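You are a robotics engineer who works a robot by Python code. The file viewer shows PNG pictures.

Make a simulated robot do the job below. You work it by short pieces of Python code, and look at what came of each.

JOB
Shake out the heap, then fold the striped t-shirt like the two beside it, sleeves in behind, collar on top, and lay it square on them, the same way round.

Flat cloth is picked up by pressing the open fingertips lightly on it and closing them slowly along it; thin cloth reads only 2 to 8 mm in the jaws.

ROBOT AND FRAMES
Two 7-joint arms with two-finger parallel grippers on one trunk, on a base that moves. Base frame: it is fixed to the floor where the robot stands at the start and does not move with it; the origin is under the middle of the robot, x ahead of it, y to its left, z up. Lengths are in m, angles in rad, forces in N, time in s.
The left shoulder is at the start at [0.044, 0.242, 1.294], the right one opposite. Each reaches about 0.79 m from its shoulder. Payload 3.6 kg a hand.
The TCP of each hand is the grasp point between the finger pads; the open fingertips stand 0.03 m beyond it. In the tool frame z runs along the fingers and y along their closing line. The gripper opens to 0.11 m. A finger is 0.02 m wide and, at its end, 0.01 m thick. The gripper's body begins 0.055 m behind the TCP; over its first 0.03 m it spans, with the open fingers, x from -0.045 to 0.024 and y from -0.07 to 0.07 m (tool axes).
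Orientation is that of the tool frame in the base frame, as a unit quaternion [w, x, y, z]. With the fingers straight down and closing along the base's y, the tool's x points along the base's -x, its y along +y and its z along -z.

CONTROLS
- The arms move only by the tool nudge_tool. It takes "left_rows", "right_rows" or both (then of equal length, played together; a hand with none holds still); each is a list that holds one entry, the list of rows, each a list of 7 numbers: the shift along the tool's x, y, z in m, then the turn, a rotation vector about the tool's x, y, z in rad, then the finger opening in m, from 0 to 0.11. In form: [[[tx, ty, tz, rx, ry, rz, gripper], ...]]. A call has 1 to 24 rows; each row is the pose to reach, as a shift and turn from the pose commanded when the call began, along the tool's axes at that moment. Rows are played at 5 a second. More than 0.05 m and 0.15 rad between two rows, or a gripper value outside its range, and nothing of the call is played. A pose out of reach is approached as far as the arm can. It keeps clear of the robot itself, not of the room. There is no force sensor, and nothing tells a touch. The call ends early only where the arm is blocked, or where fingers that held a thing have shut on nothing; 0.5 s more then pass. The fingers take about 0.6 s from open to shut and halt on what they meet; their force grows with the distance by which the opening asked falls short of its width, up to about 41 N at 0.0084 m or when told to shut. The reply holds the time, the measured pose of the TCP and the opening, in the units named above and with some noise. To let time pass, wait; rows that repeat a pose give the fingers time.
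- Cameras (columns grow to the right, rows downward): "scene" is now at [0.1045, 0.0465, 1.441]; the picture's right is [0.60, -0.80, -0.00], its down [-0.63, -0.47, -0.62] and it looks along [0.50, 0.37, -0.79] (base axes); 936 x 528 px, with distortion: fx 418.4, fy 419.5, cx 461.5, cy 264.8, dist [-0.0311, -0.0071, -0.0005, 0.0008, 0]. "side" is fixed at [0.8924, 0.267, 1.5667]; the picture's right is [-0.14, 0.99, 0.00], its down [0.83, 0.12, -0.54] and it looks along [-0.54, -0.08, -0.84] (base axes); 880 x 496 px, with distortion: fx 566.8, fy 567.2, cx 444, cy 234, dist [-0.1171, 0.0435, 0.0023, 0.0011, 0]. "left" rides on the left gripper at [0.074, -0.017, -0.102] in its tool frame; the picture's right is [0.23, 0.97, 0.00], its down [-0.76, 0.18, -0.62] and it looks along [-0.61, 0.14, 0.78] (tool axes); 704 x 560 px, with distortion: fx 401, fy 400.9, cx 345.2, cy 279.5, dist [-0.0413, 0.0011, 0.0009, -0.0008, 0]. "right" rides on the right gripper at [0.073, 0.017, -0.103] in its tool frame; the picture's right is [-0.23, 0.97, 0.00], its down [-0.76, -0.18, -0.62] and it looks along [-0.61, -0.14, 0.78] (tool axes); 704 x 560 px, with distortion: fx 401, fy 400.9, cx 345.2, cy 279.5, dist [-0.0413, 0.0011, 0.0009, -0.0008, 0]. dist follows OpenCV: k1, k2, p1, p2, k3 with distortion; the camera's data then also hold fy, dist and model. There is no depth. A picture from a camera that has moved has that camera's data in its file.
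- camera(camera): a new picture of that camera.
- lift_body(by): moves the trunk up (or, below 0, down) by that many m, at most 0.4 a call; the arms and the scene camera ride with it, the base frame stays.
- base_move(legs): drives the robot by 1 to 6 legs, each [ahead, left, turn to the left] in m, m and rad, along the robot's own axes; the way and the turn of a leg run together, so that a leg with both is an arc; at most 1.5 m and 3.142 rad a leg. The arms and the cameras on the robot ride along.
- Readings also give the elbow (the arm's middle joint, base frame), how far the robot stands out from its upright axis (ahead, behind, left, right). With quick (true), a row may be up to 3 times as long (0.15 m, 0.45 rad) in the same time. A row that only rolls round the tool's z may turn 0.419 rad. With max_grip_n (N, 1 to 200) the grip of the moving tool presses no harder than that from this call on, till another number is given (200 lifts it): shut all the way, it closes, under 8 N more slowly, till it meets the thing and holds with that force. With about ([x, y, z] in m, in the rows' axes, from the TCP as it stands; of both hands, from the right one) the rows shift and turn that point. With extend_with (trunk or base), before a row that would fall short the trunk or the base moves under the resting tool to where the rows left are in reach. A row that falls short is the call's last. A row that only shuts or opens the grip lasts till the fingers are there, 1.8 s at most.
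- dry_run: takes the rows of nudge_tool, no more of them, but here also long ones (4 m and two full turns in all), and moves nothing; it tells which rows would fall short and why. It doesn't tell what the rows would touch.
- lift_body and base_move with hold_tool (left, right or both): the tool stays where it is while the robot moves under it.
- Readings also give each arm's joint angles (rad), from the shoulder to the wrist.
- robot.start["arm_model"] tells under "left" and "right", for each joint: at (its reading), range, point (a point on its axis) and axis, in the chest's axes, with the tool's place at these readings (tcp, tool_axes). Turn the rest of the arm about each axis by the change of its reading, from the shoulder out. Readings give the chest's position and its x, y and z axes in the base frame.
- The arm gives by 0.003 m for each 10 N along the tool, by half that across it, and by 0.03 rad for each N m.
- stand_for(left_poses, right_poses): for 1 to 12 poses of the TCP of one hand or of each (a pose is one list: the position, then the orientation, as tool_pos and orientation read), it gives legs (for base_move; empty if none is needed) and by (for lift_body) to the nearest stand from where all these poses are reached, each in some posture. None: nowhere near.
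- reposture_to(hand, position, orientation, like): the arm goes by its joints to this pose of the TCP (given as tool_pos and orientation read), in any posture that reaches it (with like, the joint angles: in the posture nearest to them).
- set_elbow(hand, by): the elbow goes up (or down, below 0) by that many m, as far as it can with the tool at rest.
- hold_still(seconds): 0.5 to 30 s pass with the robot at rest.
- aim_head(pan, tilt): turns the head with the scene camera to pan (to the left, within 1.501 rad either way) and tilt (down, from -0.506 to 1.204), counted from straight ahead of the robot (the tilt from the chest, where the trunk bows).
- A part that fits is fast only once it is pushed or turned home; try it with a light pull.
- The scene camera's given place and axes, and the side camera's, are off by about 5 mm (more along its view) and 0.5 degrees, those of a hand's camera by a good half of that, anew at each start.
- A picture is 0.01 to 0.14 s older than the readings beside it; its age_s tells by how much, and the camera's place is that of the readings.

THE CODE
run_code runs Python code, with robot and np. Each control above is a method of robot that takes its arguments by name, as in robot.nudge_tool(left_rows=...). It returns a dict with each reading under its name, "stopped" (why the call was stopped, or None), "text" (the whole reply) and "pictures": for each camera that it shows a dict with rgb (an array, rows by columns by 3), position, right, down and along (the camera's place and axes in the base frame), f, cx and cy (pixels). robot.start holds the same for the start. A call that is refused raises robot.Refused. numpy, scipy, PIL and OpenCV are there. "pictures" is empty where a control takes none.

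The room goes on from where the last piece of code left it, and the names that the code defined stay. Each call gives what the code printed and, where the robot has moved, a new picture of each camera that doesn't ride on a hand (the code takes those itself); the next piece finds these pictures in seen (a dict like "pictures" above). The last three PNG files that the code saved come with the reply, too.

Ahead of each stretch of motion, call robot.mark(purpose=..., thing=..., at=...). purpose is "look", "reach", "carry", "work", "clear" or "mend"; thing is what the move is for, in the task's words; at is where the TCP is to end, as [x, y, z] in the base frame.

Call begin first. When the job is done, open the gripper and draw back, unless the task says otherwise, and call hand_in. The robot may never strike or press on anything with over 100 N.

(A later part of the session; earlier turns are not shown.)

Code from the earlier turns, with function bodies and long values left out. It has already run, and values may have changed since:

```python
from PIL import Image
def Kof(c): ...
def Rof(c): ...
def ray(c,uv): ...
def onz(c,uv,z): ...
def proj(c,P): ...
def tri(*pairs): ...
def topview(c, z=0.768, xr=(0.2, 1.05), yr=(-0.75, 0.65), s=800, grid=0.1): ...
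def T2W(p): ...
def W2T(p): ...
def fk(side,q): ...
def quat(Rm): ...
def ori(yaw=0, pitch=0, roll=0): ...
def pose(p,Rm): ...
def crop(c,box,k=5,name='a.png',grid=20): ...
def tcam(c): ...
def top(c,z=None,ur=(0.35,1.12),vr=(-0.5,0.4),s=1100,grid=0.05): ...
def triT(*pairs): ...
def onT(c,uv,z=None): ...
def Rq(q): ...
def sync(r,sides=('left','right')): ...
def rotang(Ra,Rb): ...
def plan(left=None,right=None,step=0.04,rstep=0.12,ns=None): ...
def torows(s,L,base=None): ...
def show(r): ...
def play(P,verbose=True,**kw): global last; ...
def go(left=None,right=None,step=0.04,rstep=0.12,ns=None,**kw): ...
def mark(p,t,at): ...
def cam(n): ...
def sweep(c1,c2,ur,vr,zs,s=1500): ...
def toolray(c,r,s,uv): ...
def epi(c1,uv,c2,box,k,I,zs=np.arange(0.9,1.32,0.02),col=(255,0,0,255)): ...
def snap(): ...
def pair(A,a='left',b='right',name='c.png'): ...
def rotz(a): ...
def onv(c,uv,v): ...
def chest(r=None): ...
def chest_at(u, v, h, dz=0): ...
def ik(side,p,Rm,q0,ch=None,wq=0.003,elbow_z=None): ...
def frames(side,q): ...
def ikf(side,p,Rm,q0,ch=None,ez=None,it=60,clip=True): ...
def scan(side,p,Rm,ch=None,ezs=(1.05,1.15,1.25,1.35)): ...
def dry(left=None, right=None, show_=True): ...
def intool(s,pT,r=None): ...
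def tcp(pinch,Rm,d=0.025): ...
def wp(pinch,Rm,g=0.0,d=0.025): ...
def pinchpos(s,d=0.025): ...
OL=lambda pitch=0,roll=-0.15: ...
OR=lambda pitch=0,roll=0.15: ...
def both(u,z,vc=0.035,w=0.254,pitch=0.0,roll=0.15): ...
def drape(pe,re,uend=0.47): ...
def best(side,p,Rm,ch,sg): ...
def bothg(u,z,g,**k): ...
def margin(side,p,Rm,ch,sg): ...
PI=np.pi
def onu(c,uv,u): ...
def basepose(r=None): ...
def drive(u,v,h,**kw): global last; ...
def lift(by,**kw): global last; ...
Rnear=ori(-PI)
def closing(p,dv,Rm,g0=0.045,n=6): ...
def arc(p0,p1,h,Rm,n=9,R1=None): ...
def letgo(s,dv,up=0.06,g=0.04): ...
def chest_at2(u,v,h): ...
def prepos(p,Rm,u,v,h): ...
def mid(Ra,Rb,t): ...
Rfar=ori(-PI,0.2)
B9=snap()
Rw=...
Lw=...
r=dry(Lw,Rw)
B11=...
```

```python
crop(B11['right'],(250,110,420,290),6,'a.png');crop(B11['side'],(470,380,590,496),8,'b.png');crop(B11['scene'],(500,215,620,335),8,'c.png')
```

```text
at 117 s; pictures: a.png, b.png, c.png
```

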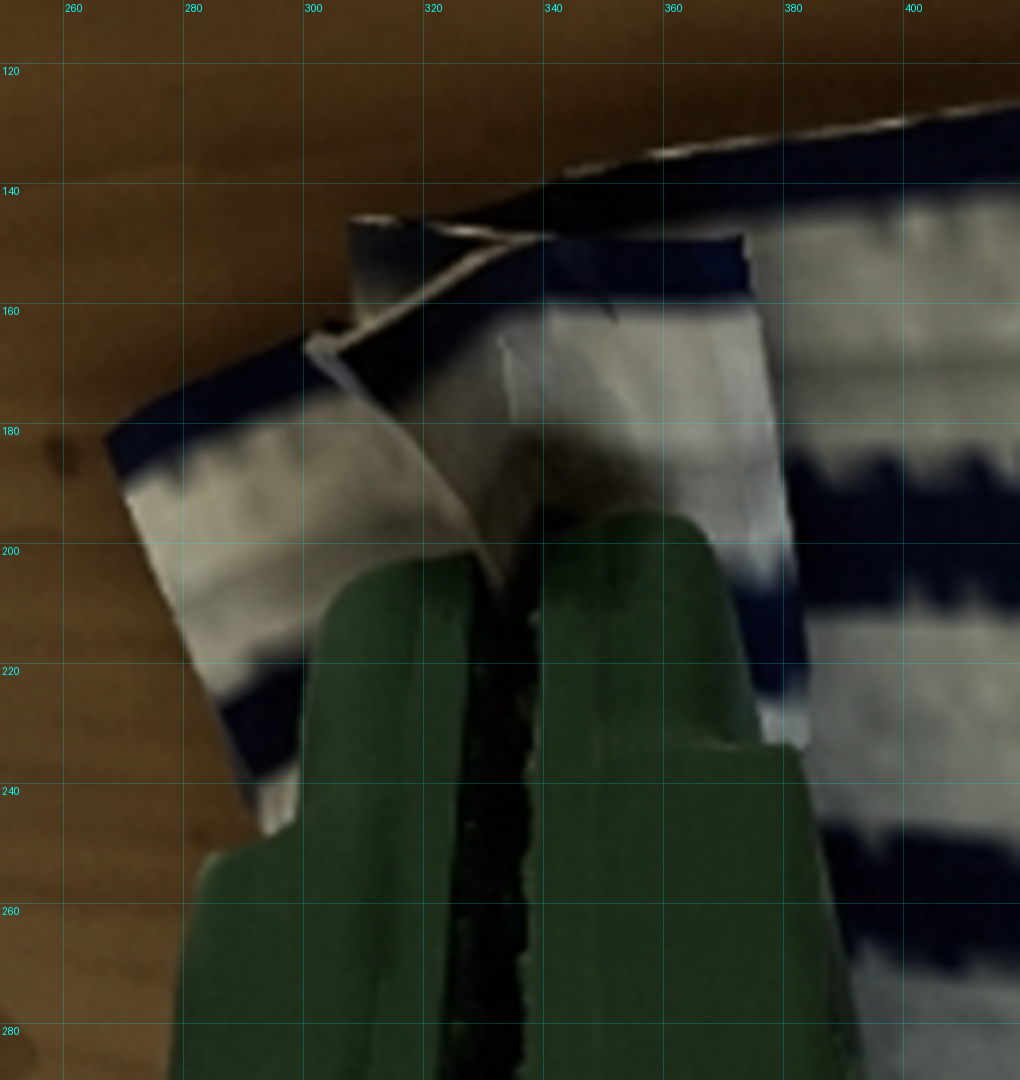

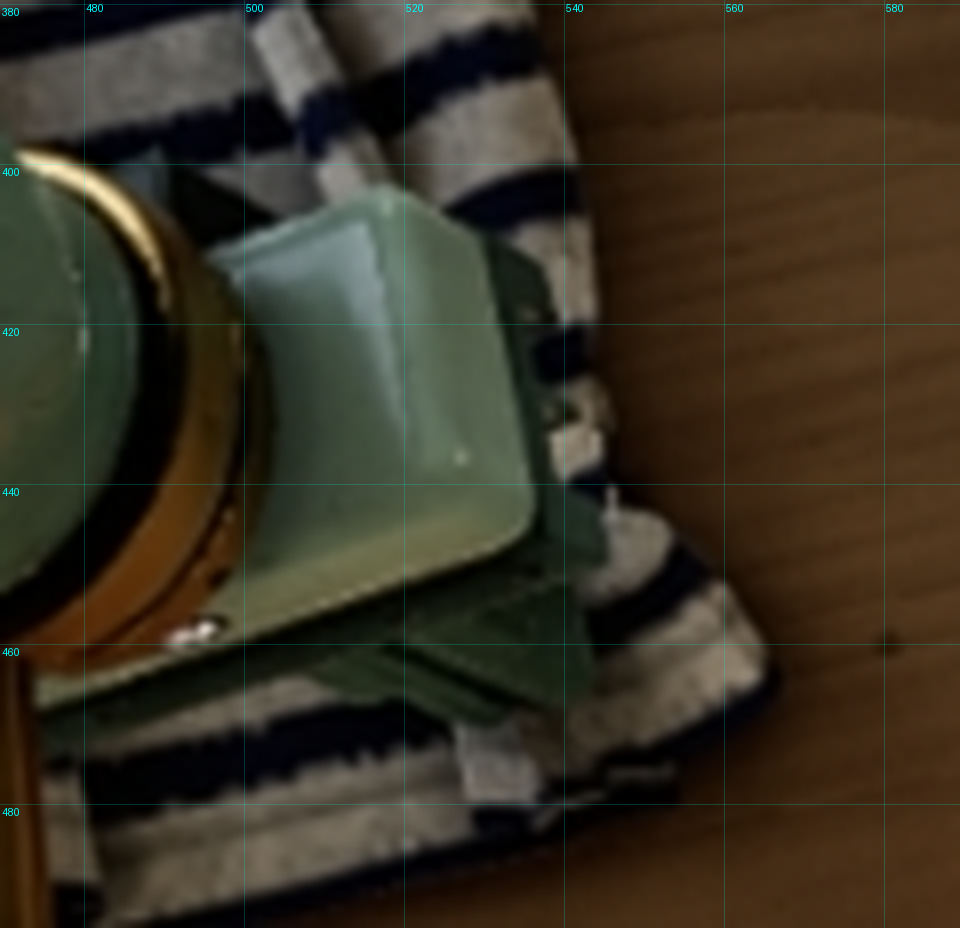

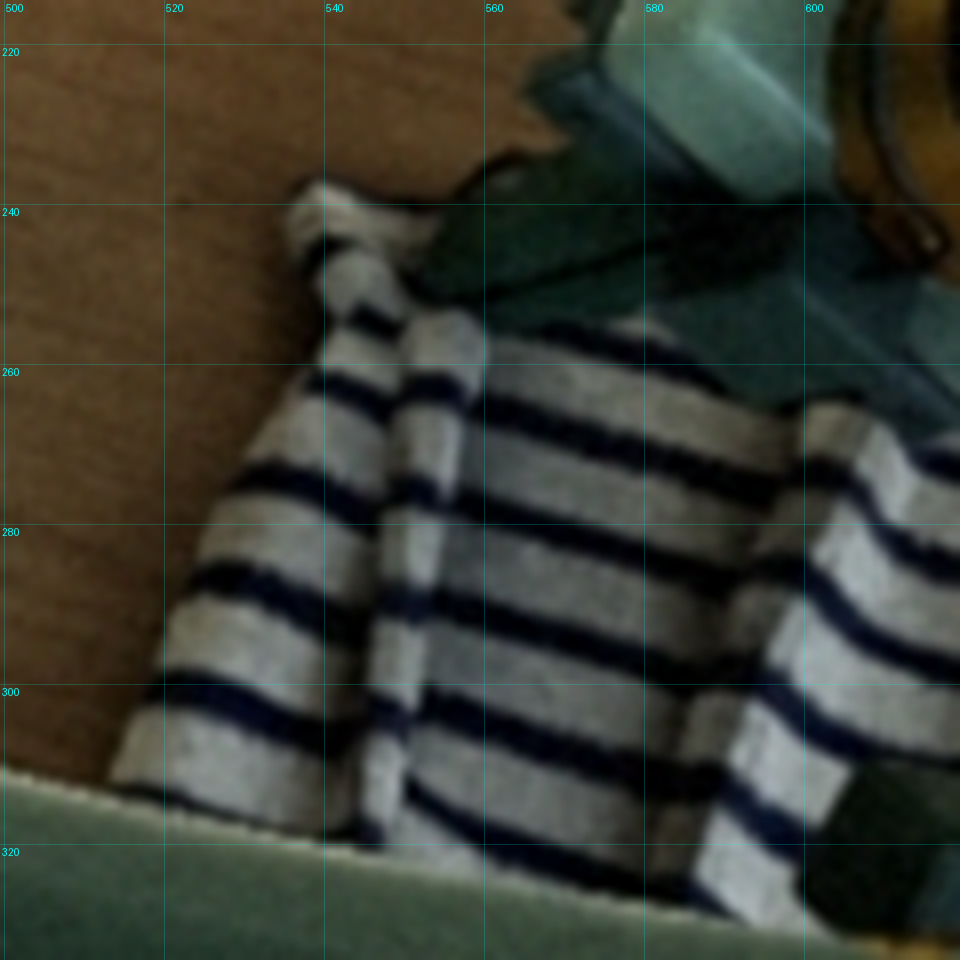

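```python
Rw=[wp((0.818,v,z),ori(-PI,0.2,ro),g,0.03) for v,z,ro,g in((0.069,0.803,0.3,0),(0.057,0.797,0.0,0),(0.052,0.794,0,0.014),(0.040,0.792,0,0.02),(0.015,0.793,0,0.02),(0.0,0.80,0,0.02),(-0.005,0.85,0,0.04))]
Lw=[wp((u,v,z),ori(-PI,0,ro),g,0.03) for u,v,z,ro,g in((0.53,0.03,0.81,0.25,0),(0.53,0.03,0.808,0.15,0),(0.53,0.025,0.808,0.08,0.02),(0.533,0.012,0.806,0.0,0.035),(0.54,-0.015,0.805,0,0.035),(0.545,-0.035,0.807,0,0.035),(0.545,0.0,0.86,0,0.035))]
r=dry(Lw,Rw)
if 'every row' in r['text']:
    mark("work","lay the t-shirt's left side and sleeve flat",Rw[-2][0])
    go(Lw,Rw,ns=[2,2,1,2,2,2,2],rstep=0.149)
    B12=snap();pair(B12)
    top(B12['side'],0.785,(0.35,0.95),(-0.3,0.35),1600).save('a.png')
```

```text
every row is in reach
["left joints allow a turn about the tool's z of: [1.92, -4.189]", "right joints allow a turn about the tool's z of: [2.443, -4.189]"]
left T [ 0.5452 -0.0008  0.89  ] cmd [0.545 0.    0.89 ] rot err 0.002 gap 0.0354 elbow [0.4474 0.27   1.0471] q [1.089, -0.236, -1.491, 1.529, 1.723, -2.171, -1.073]
right T [ 0.812  -0.0056  0.8794] cmd [ 0.812  -0.005   0.8794] rot err 0.000 gap 0.0401 elbow [ 0.6495 -0.2586  1.1301] q [1.354, 0.721, -1.538, 1.539, -2.475, 1.559, 0.801]
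t 120.2 stopped None chest [0.2528 0.042  1.2153]
at 120 s; pictures: scene, side, c.png, a.png
```

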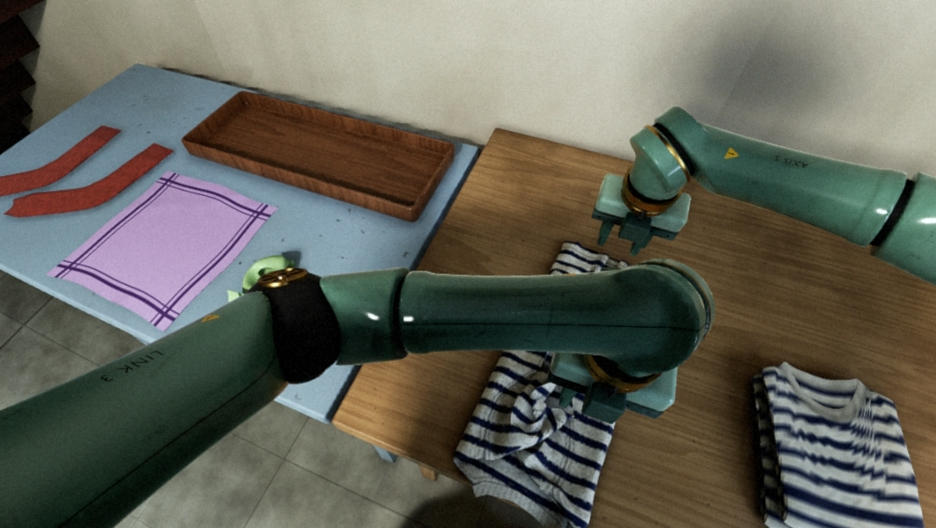

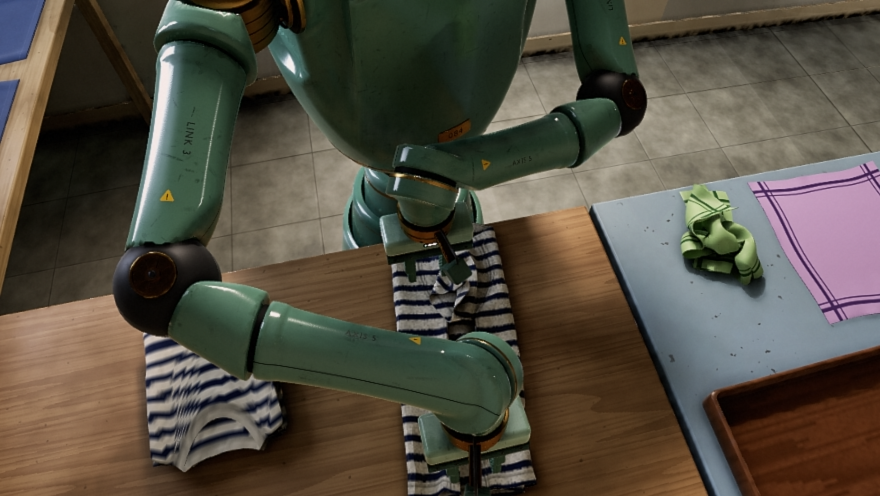

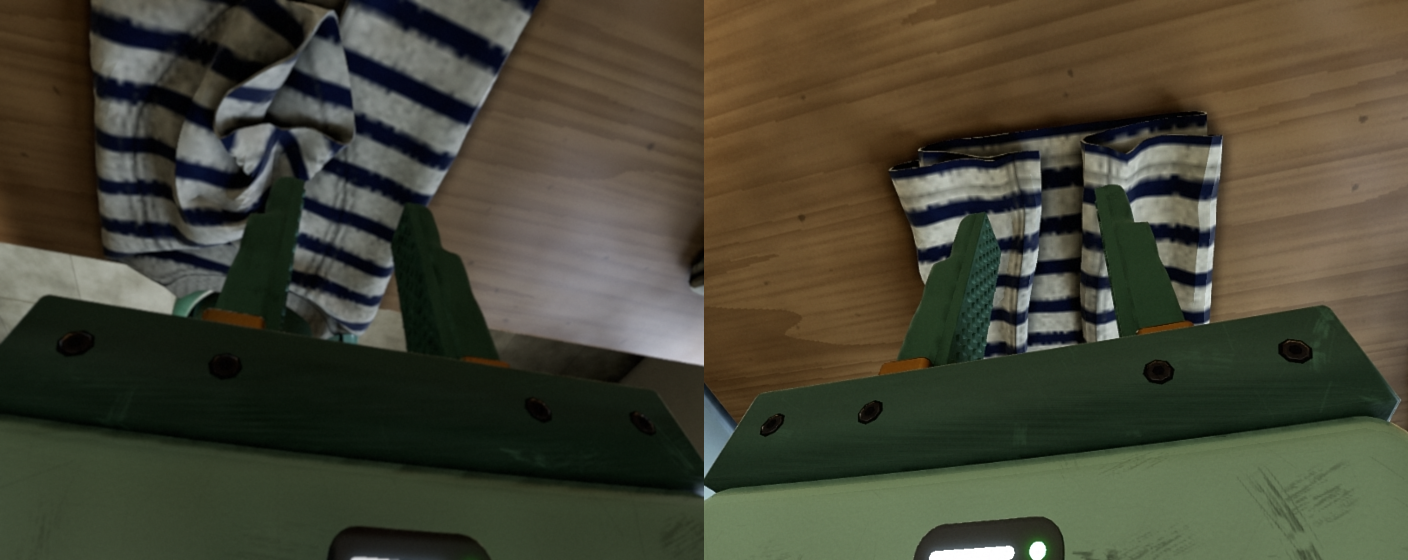

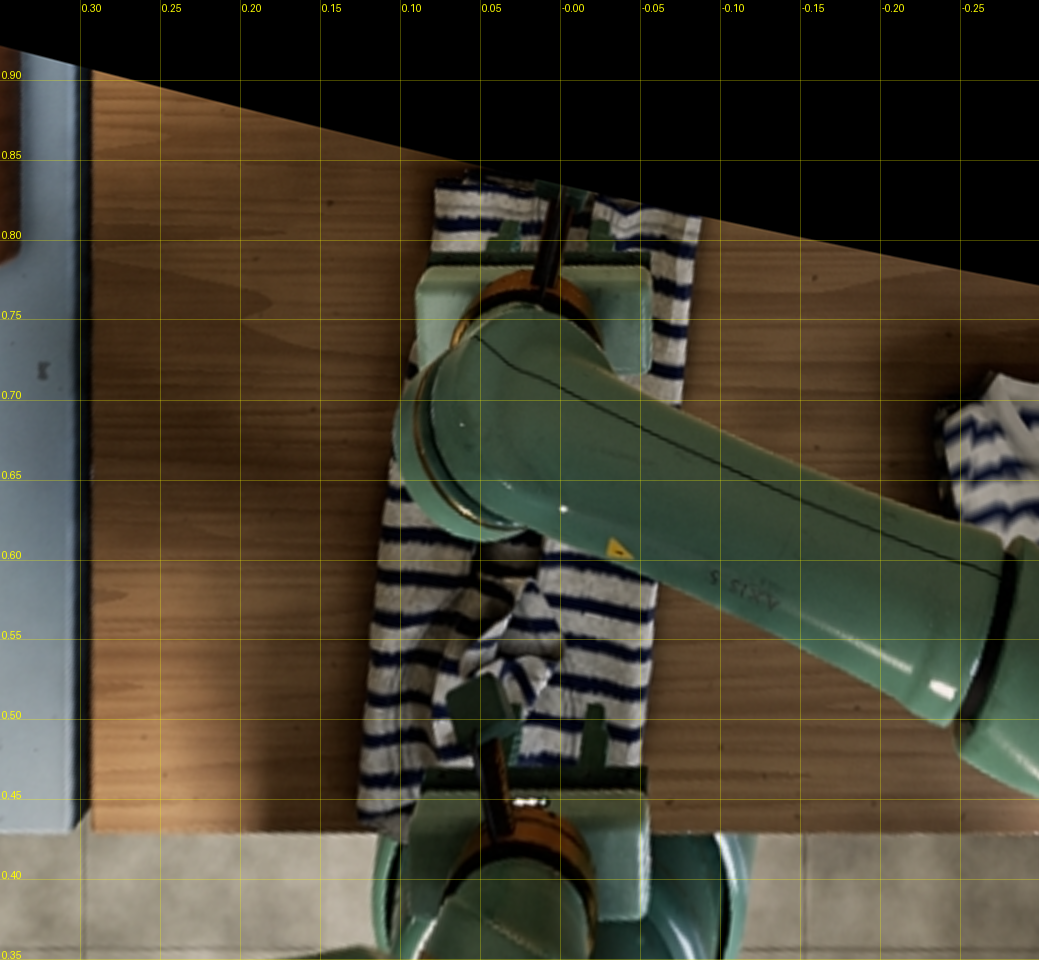

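```python
crop(B12['left'],(130,0,400,280),4,'a.png');crop(B12['scene'],(470,350,600,490),7,'b.png')
top(B12['left'],0.80,(0.40,0.62),(-0.07,0.15),4500,0.02).save('c.png')
print(triT((B12['left'],(335,12)),(B12['side'],(453,315))))
print(triT((B12['left'],(354,138)),(B12['side'],(431,297))))
print(triT((B12['left'],(216,133)),(B12['side'],(468,290))))
print(triT((B12['left'],(175,180)),(B12['side'],(472,272))))
```

```text
(array([0.608 , 0.0183, 0.8498]), array([0.0004, 0.0004]))
(array([ 0.56  , -0.0013,  0.8174]), array([0.002, 0.002]))
(array([0.5446, 0.0605, 0.7946]), array([0.0043, 0.0043]))
(array([0.5592, 0.0562, 0.8765]), array([0.0027, 0.0027]))
at 120 s; pictures: a.png, b.png, c.png
```

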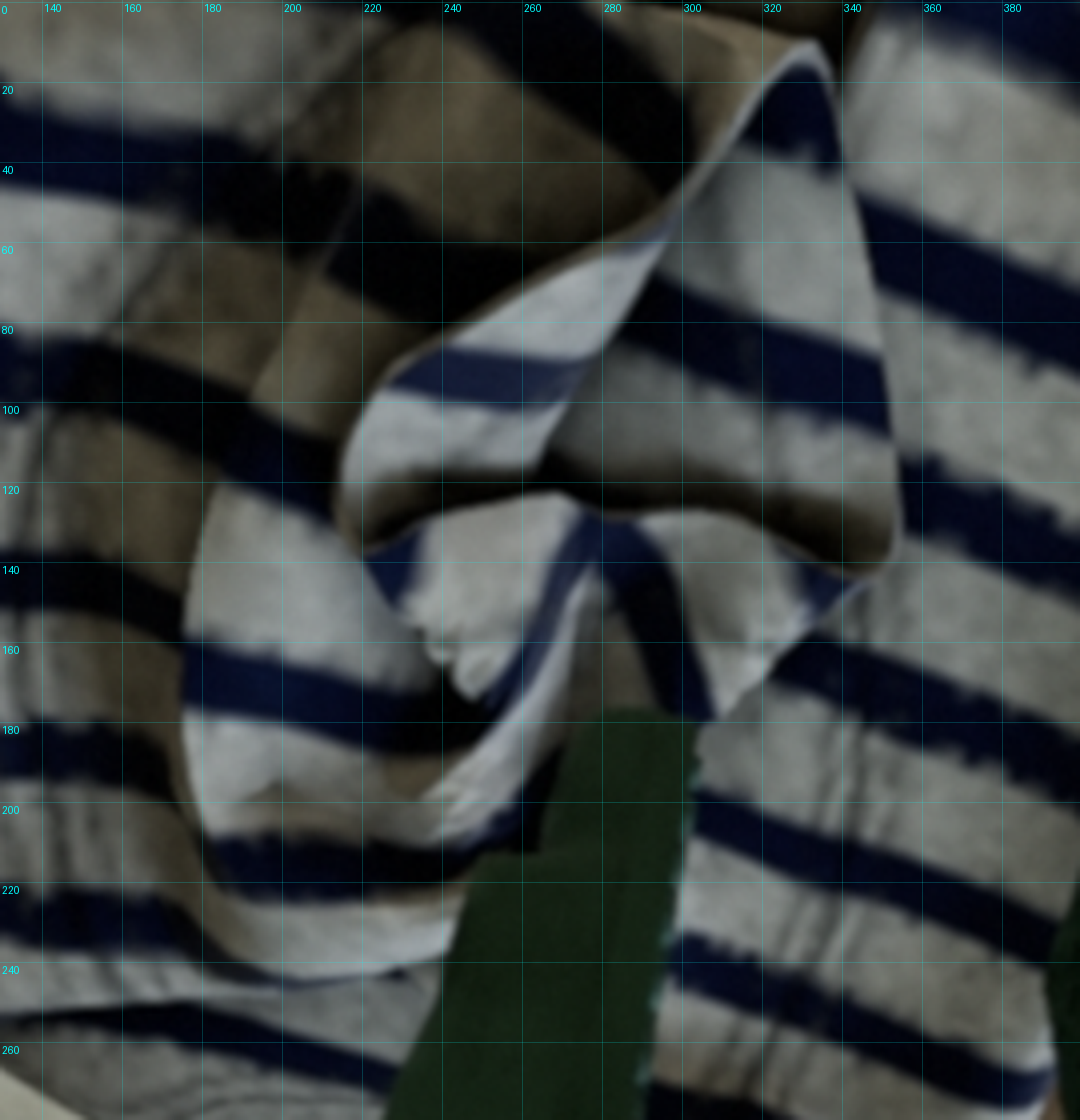

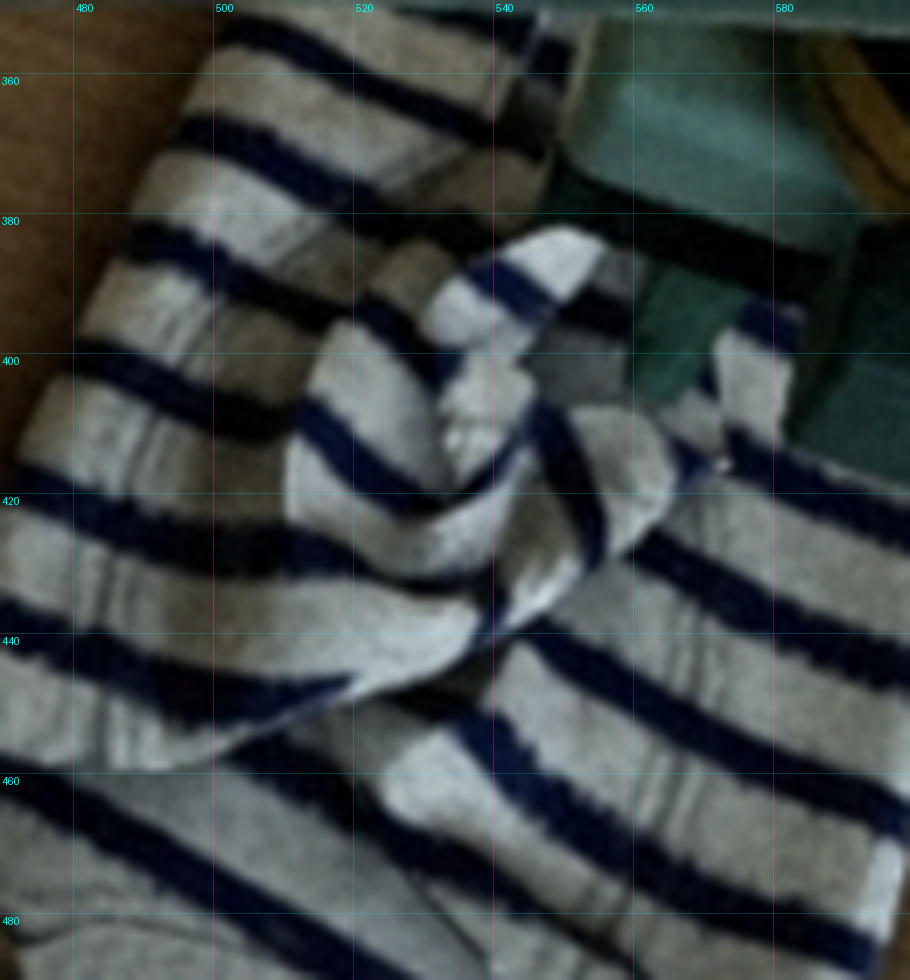

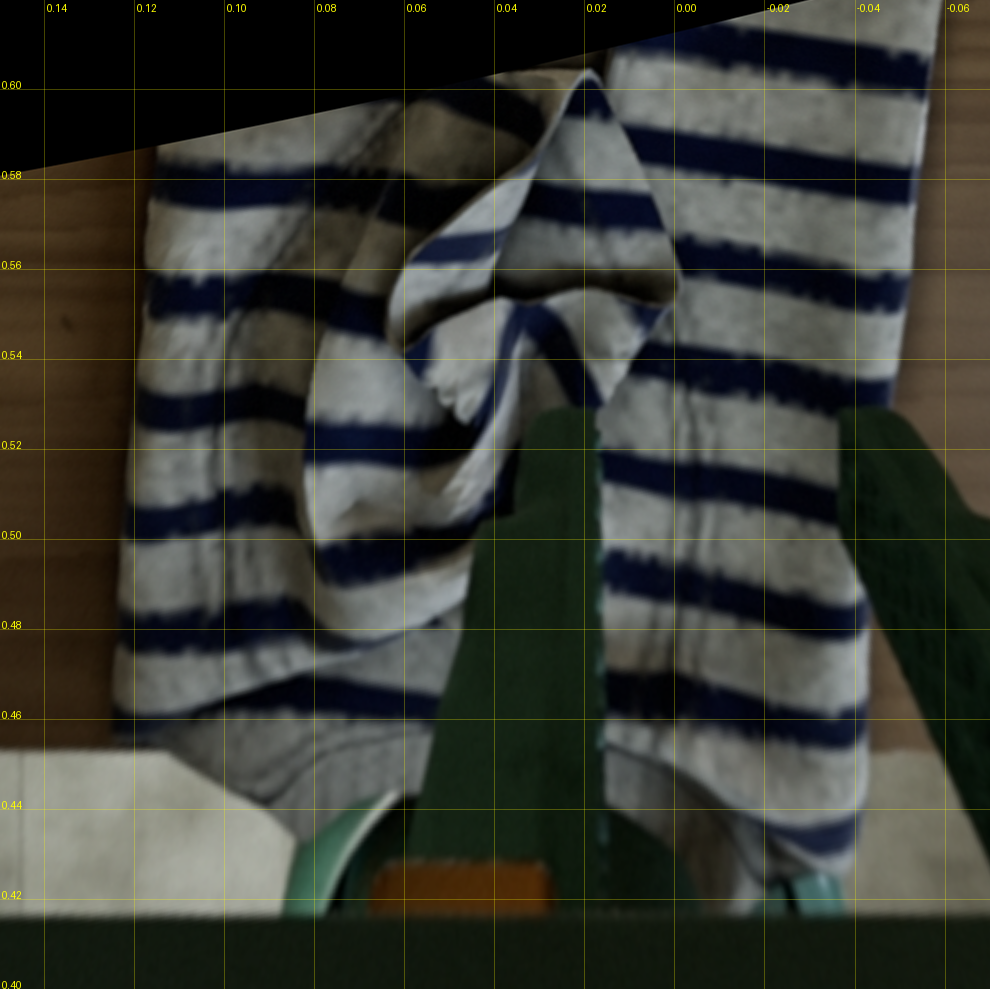

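```python
Lw=[((0.552,0.085,0.885),Rnear,0.025),((0.552,0.105,0.836),Rnear,0.022),((0.552,-0.02,0.832),Rnear,0.022),((0.552,-0.026,0.85),Rnear,0.025),((0.54,0.02,0.895),Rnear,0.04)]
r=dry(left=Lw)
if 'every row' in r['text']:
    mark("work","smooth the folded-in sleeve",Lw[2][0])
    go(left=Lw,ns=[3,2,8,1,2])
    B13=snap();pair(B13)
    top(B13['side'],0.785,(0.35,0.95),(-0.3,0.35),1600).save('a.png')
```

```text
every row is in reach
["left joints allow a turn about the tool's z of: [2.094, -4.189]"]
left T [0.5396 0.0196 0.8948] cmd [0.54  0.02  0.895] rot err 0.002 gap 0.0405 elbow [0.4429 0.2889 1.0409] q [1.077, -0.173, -1.464, 1.618, 1.758, -2.234, -1.03]
right T [ 0.8119 -0.0055  0.8792] cmd [ 0.812  -0.005   0.8794] rot err 0.002 gap 0.0401 elbow [ 0.6496 -0.2587  1.129 ] q [1.354, 0.721, -1.538, 1.539, -2.475, 1.559, 0.801]
t 123.9 stopped None chest [0.2528 0.0421 1.2151]
at 124 s; pictures: scene, side, c.png, a.png
```

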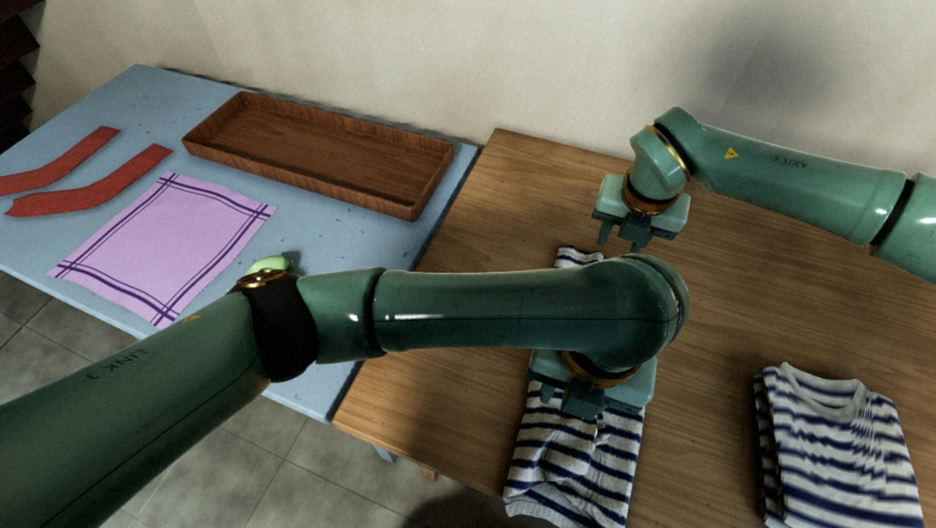

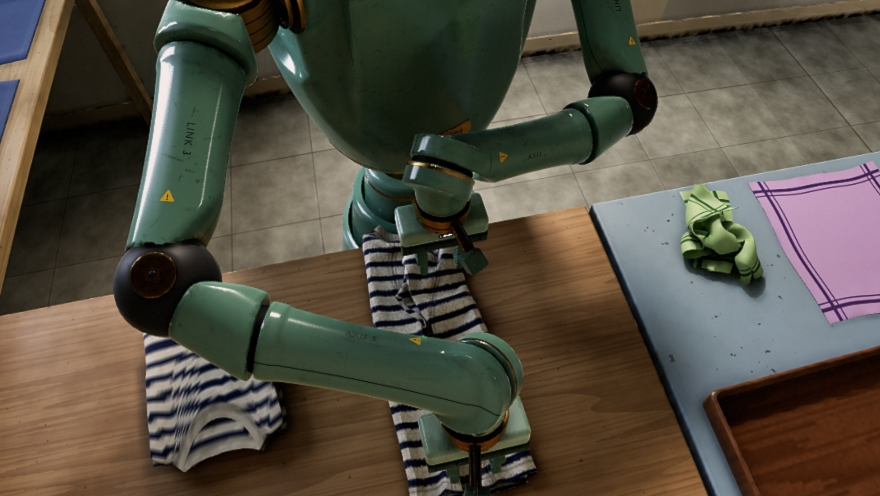

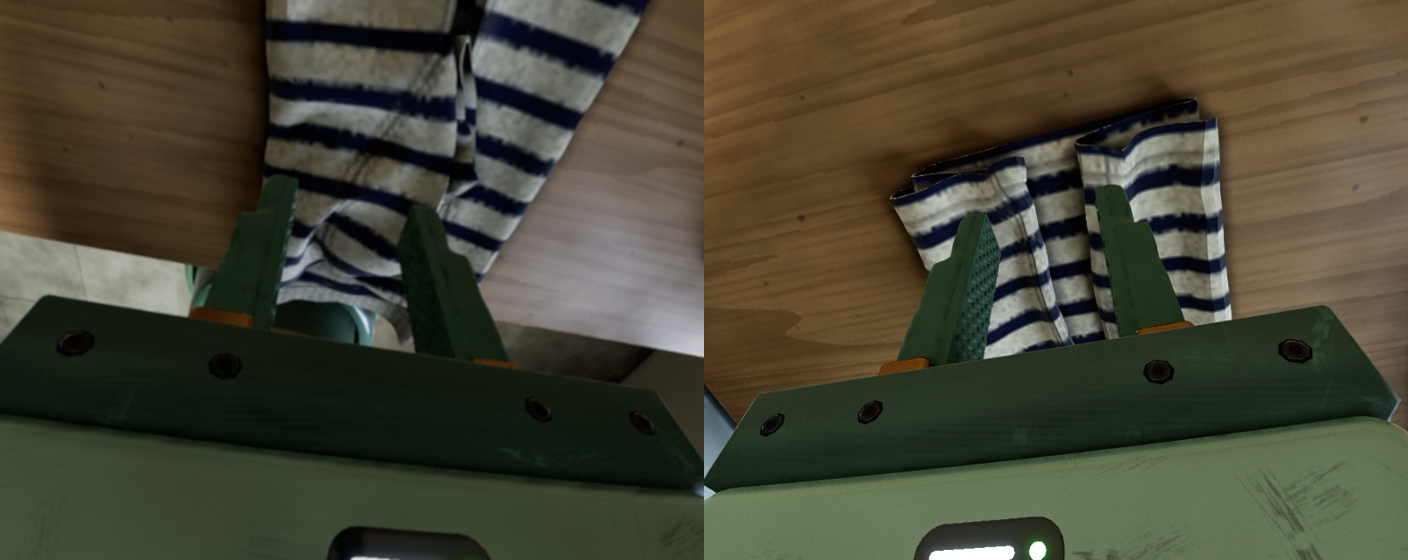

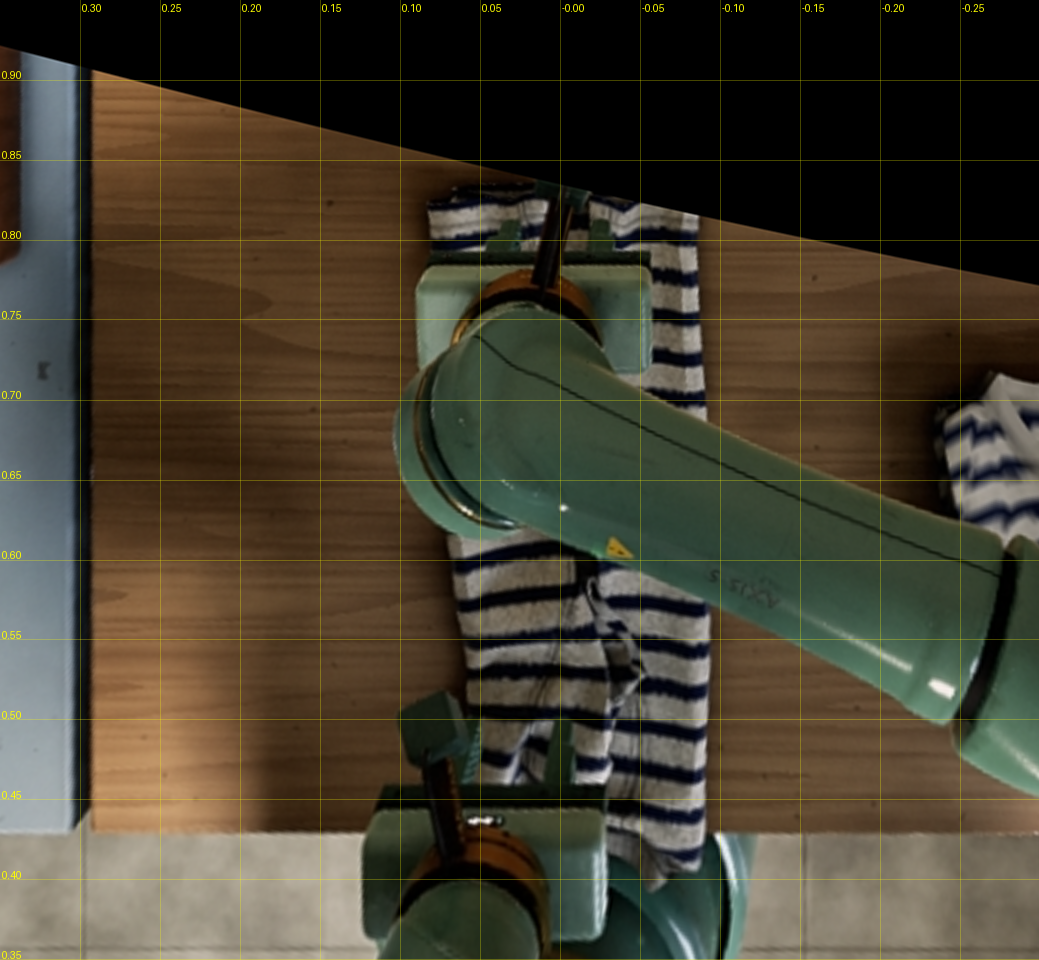

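```python
crop(B13['left'],(230,0,660,360),3,'a.png');crop(B13['scene'],(480,370,680,528),6,'b.png')
top(B13['left'],0.792,(0.38,0.64),(-0.13,0.13),4000,0.02).save('c.png')
```

```text
at 124 s; pictures: a.png, b.png, c.png
```

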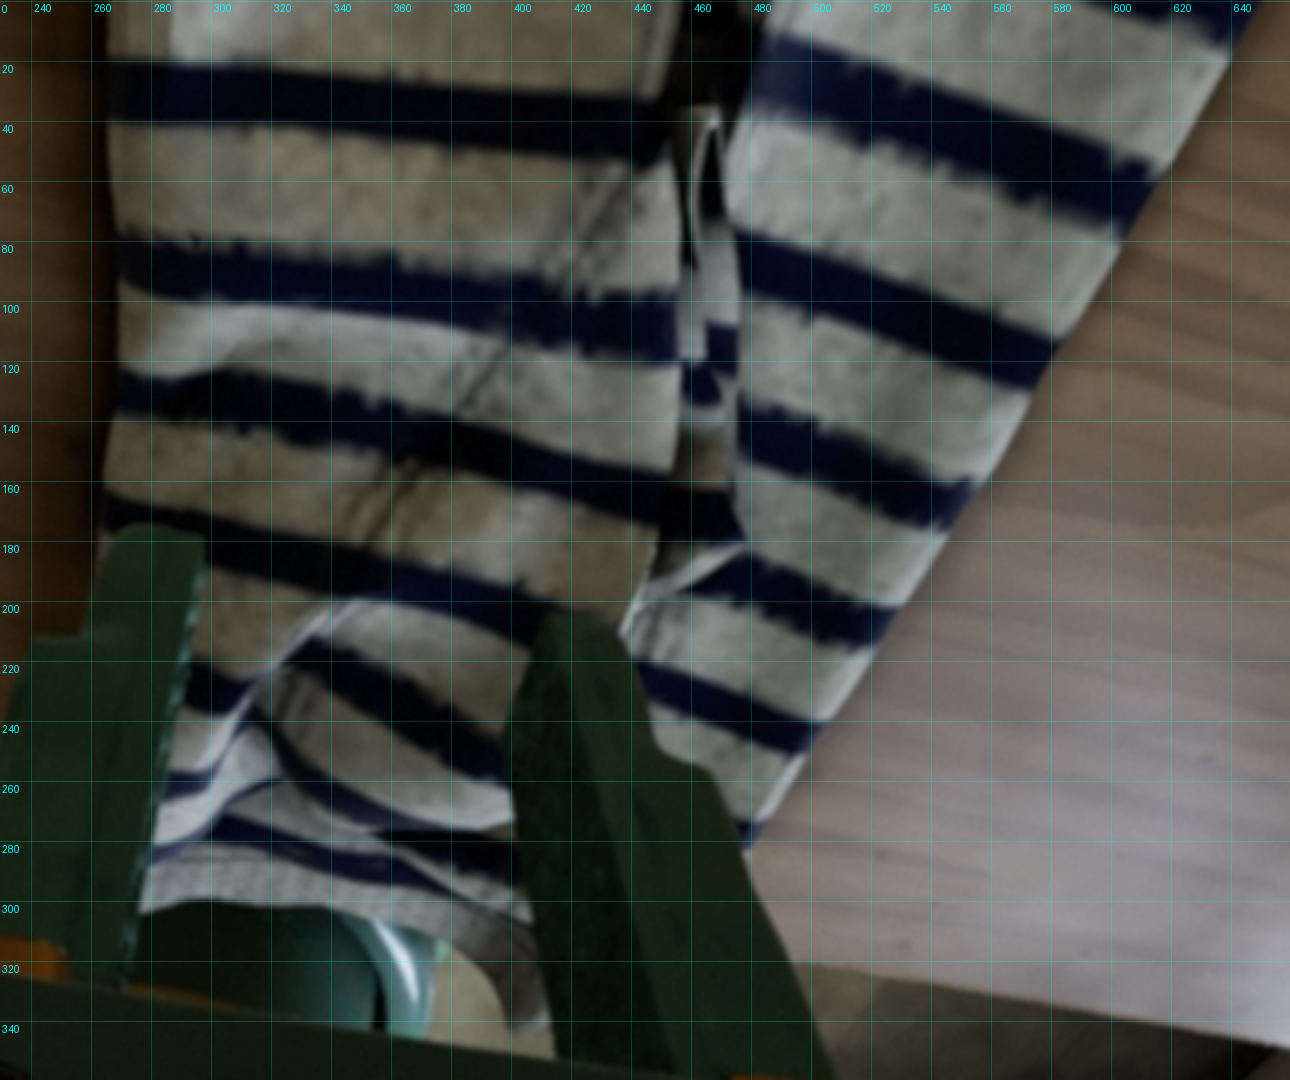

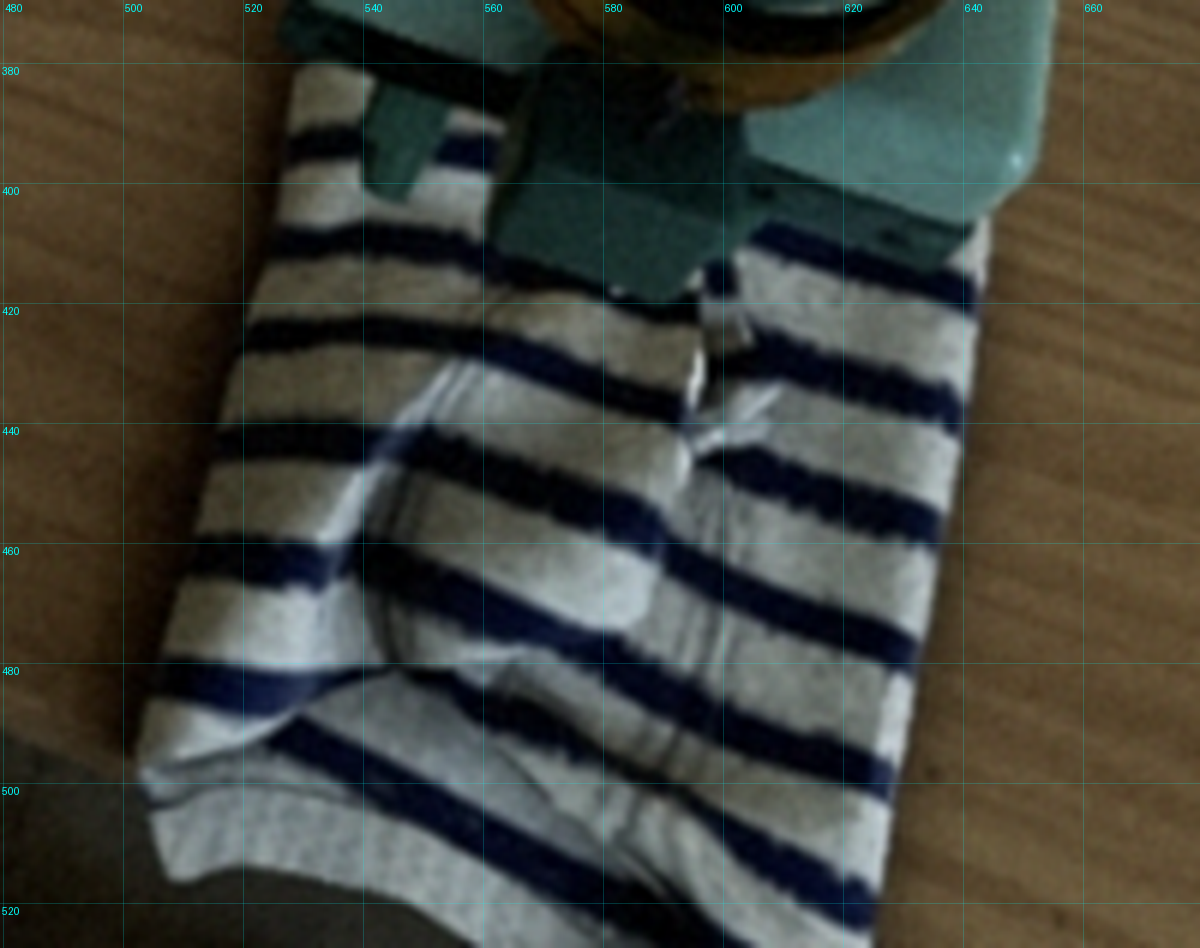

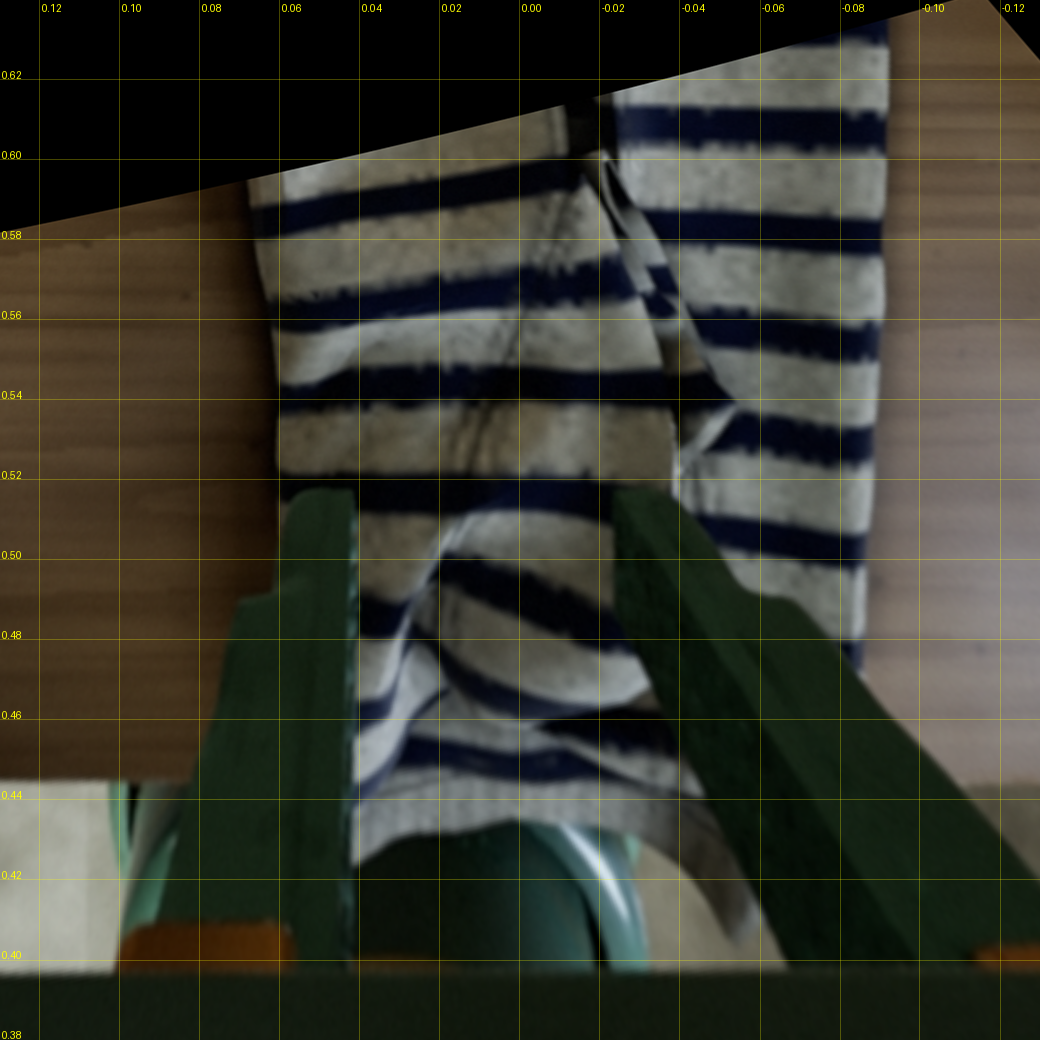

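```python
print('mouth',triT((B13['left'],(323,260)),(B13['scene'],(545,481))))
print('ridge',triT((B13['left'],(313,236)),(B13['scene'],(537,461))))
print('ridge2',triT((B13['left'],(330,213)),(B13['scene'],(545,443))))
print('flat',triT((B13['left'],(385,145)),(B13['scene'],(569,413))))
print('neckL',onT(B13['scene'],[(508,516),(503,498)],0.78))
Rm_=ori(-PI-0.3)
Lw=[((0.485,0.028,0.868),Rm_,0.036),((0.482,0.028,0.826),Rm_,0.036),((0.482,0.07,0.86),Rm_,0.0)]
r=dry(left=Lw)
if 'every row' in r['text']:
    mark("mend","the t-shirt's left fold: widen it again",Lw[1][0])
    go(left=Lw[:1],ns=[3])
    B14=snap()
    crop(B14['left'],(180,0,560,330),3,'a.png')
    top(B14['left'],0.80,(0.38,0.60),(-0.11,0.11),4500,0.02).save('c.png')
```

```text
mouth (array([0.4575, 0.0138, 0.779 ]), array([0.0027, 0.0027]))
ridge (array([0.476 , 0.0268, 0.7809]), array([0.0002, 0.0002]))
ridge2 (array([0.4988, 0.022 , 0.7886]), array([0.0019, 0.0019]))
flat (array([0.5462, 0.0028, 0.7929]), array([0.0017, 0.0017]))
neckL [[0.4041 0.0424 0.78  ]
 [0.4203 0.0541 0.78  ]]
every row is in reach
["left joints allow a turn about the tool's z of: [1.745, -4.189]"]
left T [0.4847 0.0282 0.8675] cmd [0.485 0.028 0.868] rot err 0.006 gap 0.036 elbow [0.4195 0.3062 1.0111] q [0.977, -0.091, -1.546, 1.799, 1.691, -2.257, -1.21]
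right T [ 0.8117 -0.0052  0.8795] cmd [ 0.812  -0.005   0.8794] rot err 0.000 gap 0.0401 elbow [ 0.6496 -0.2587  1.129 ] q [1.354, 0.721, -1.538, 1.539, -2.475, 1.559, 0.801]
t 124.9 stopped None chest [0.2524 0.0424 1.2152]
at 125 s; pictures: scene, side, a.png, c.png
```

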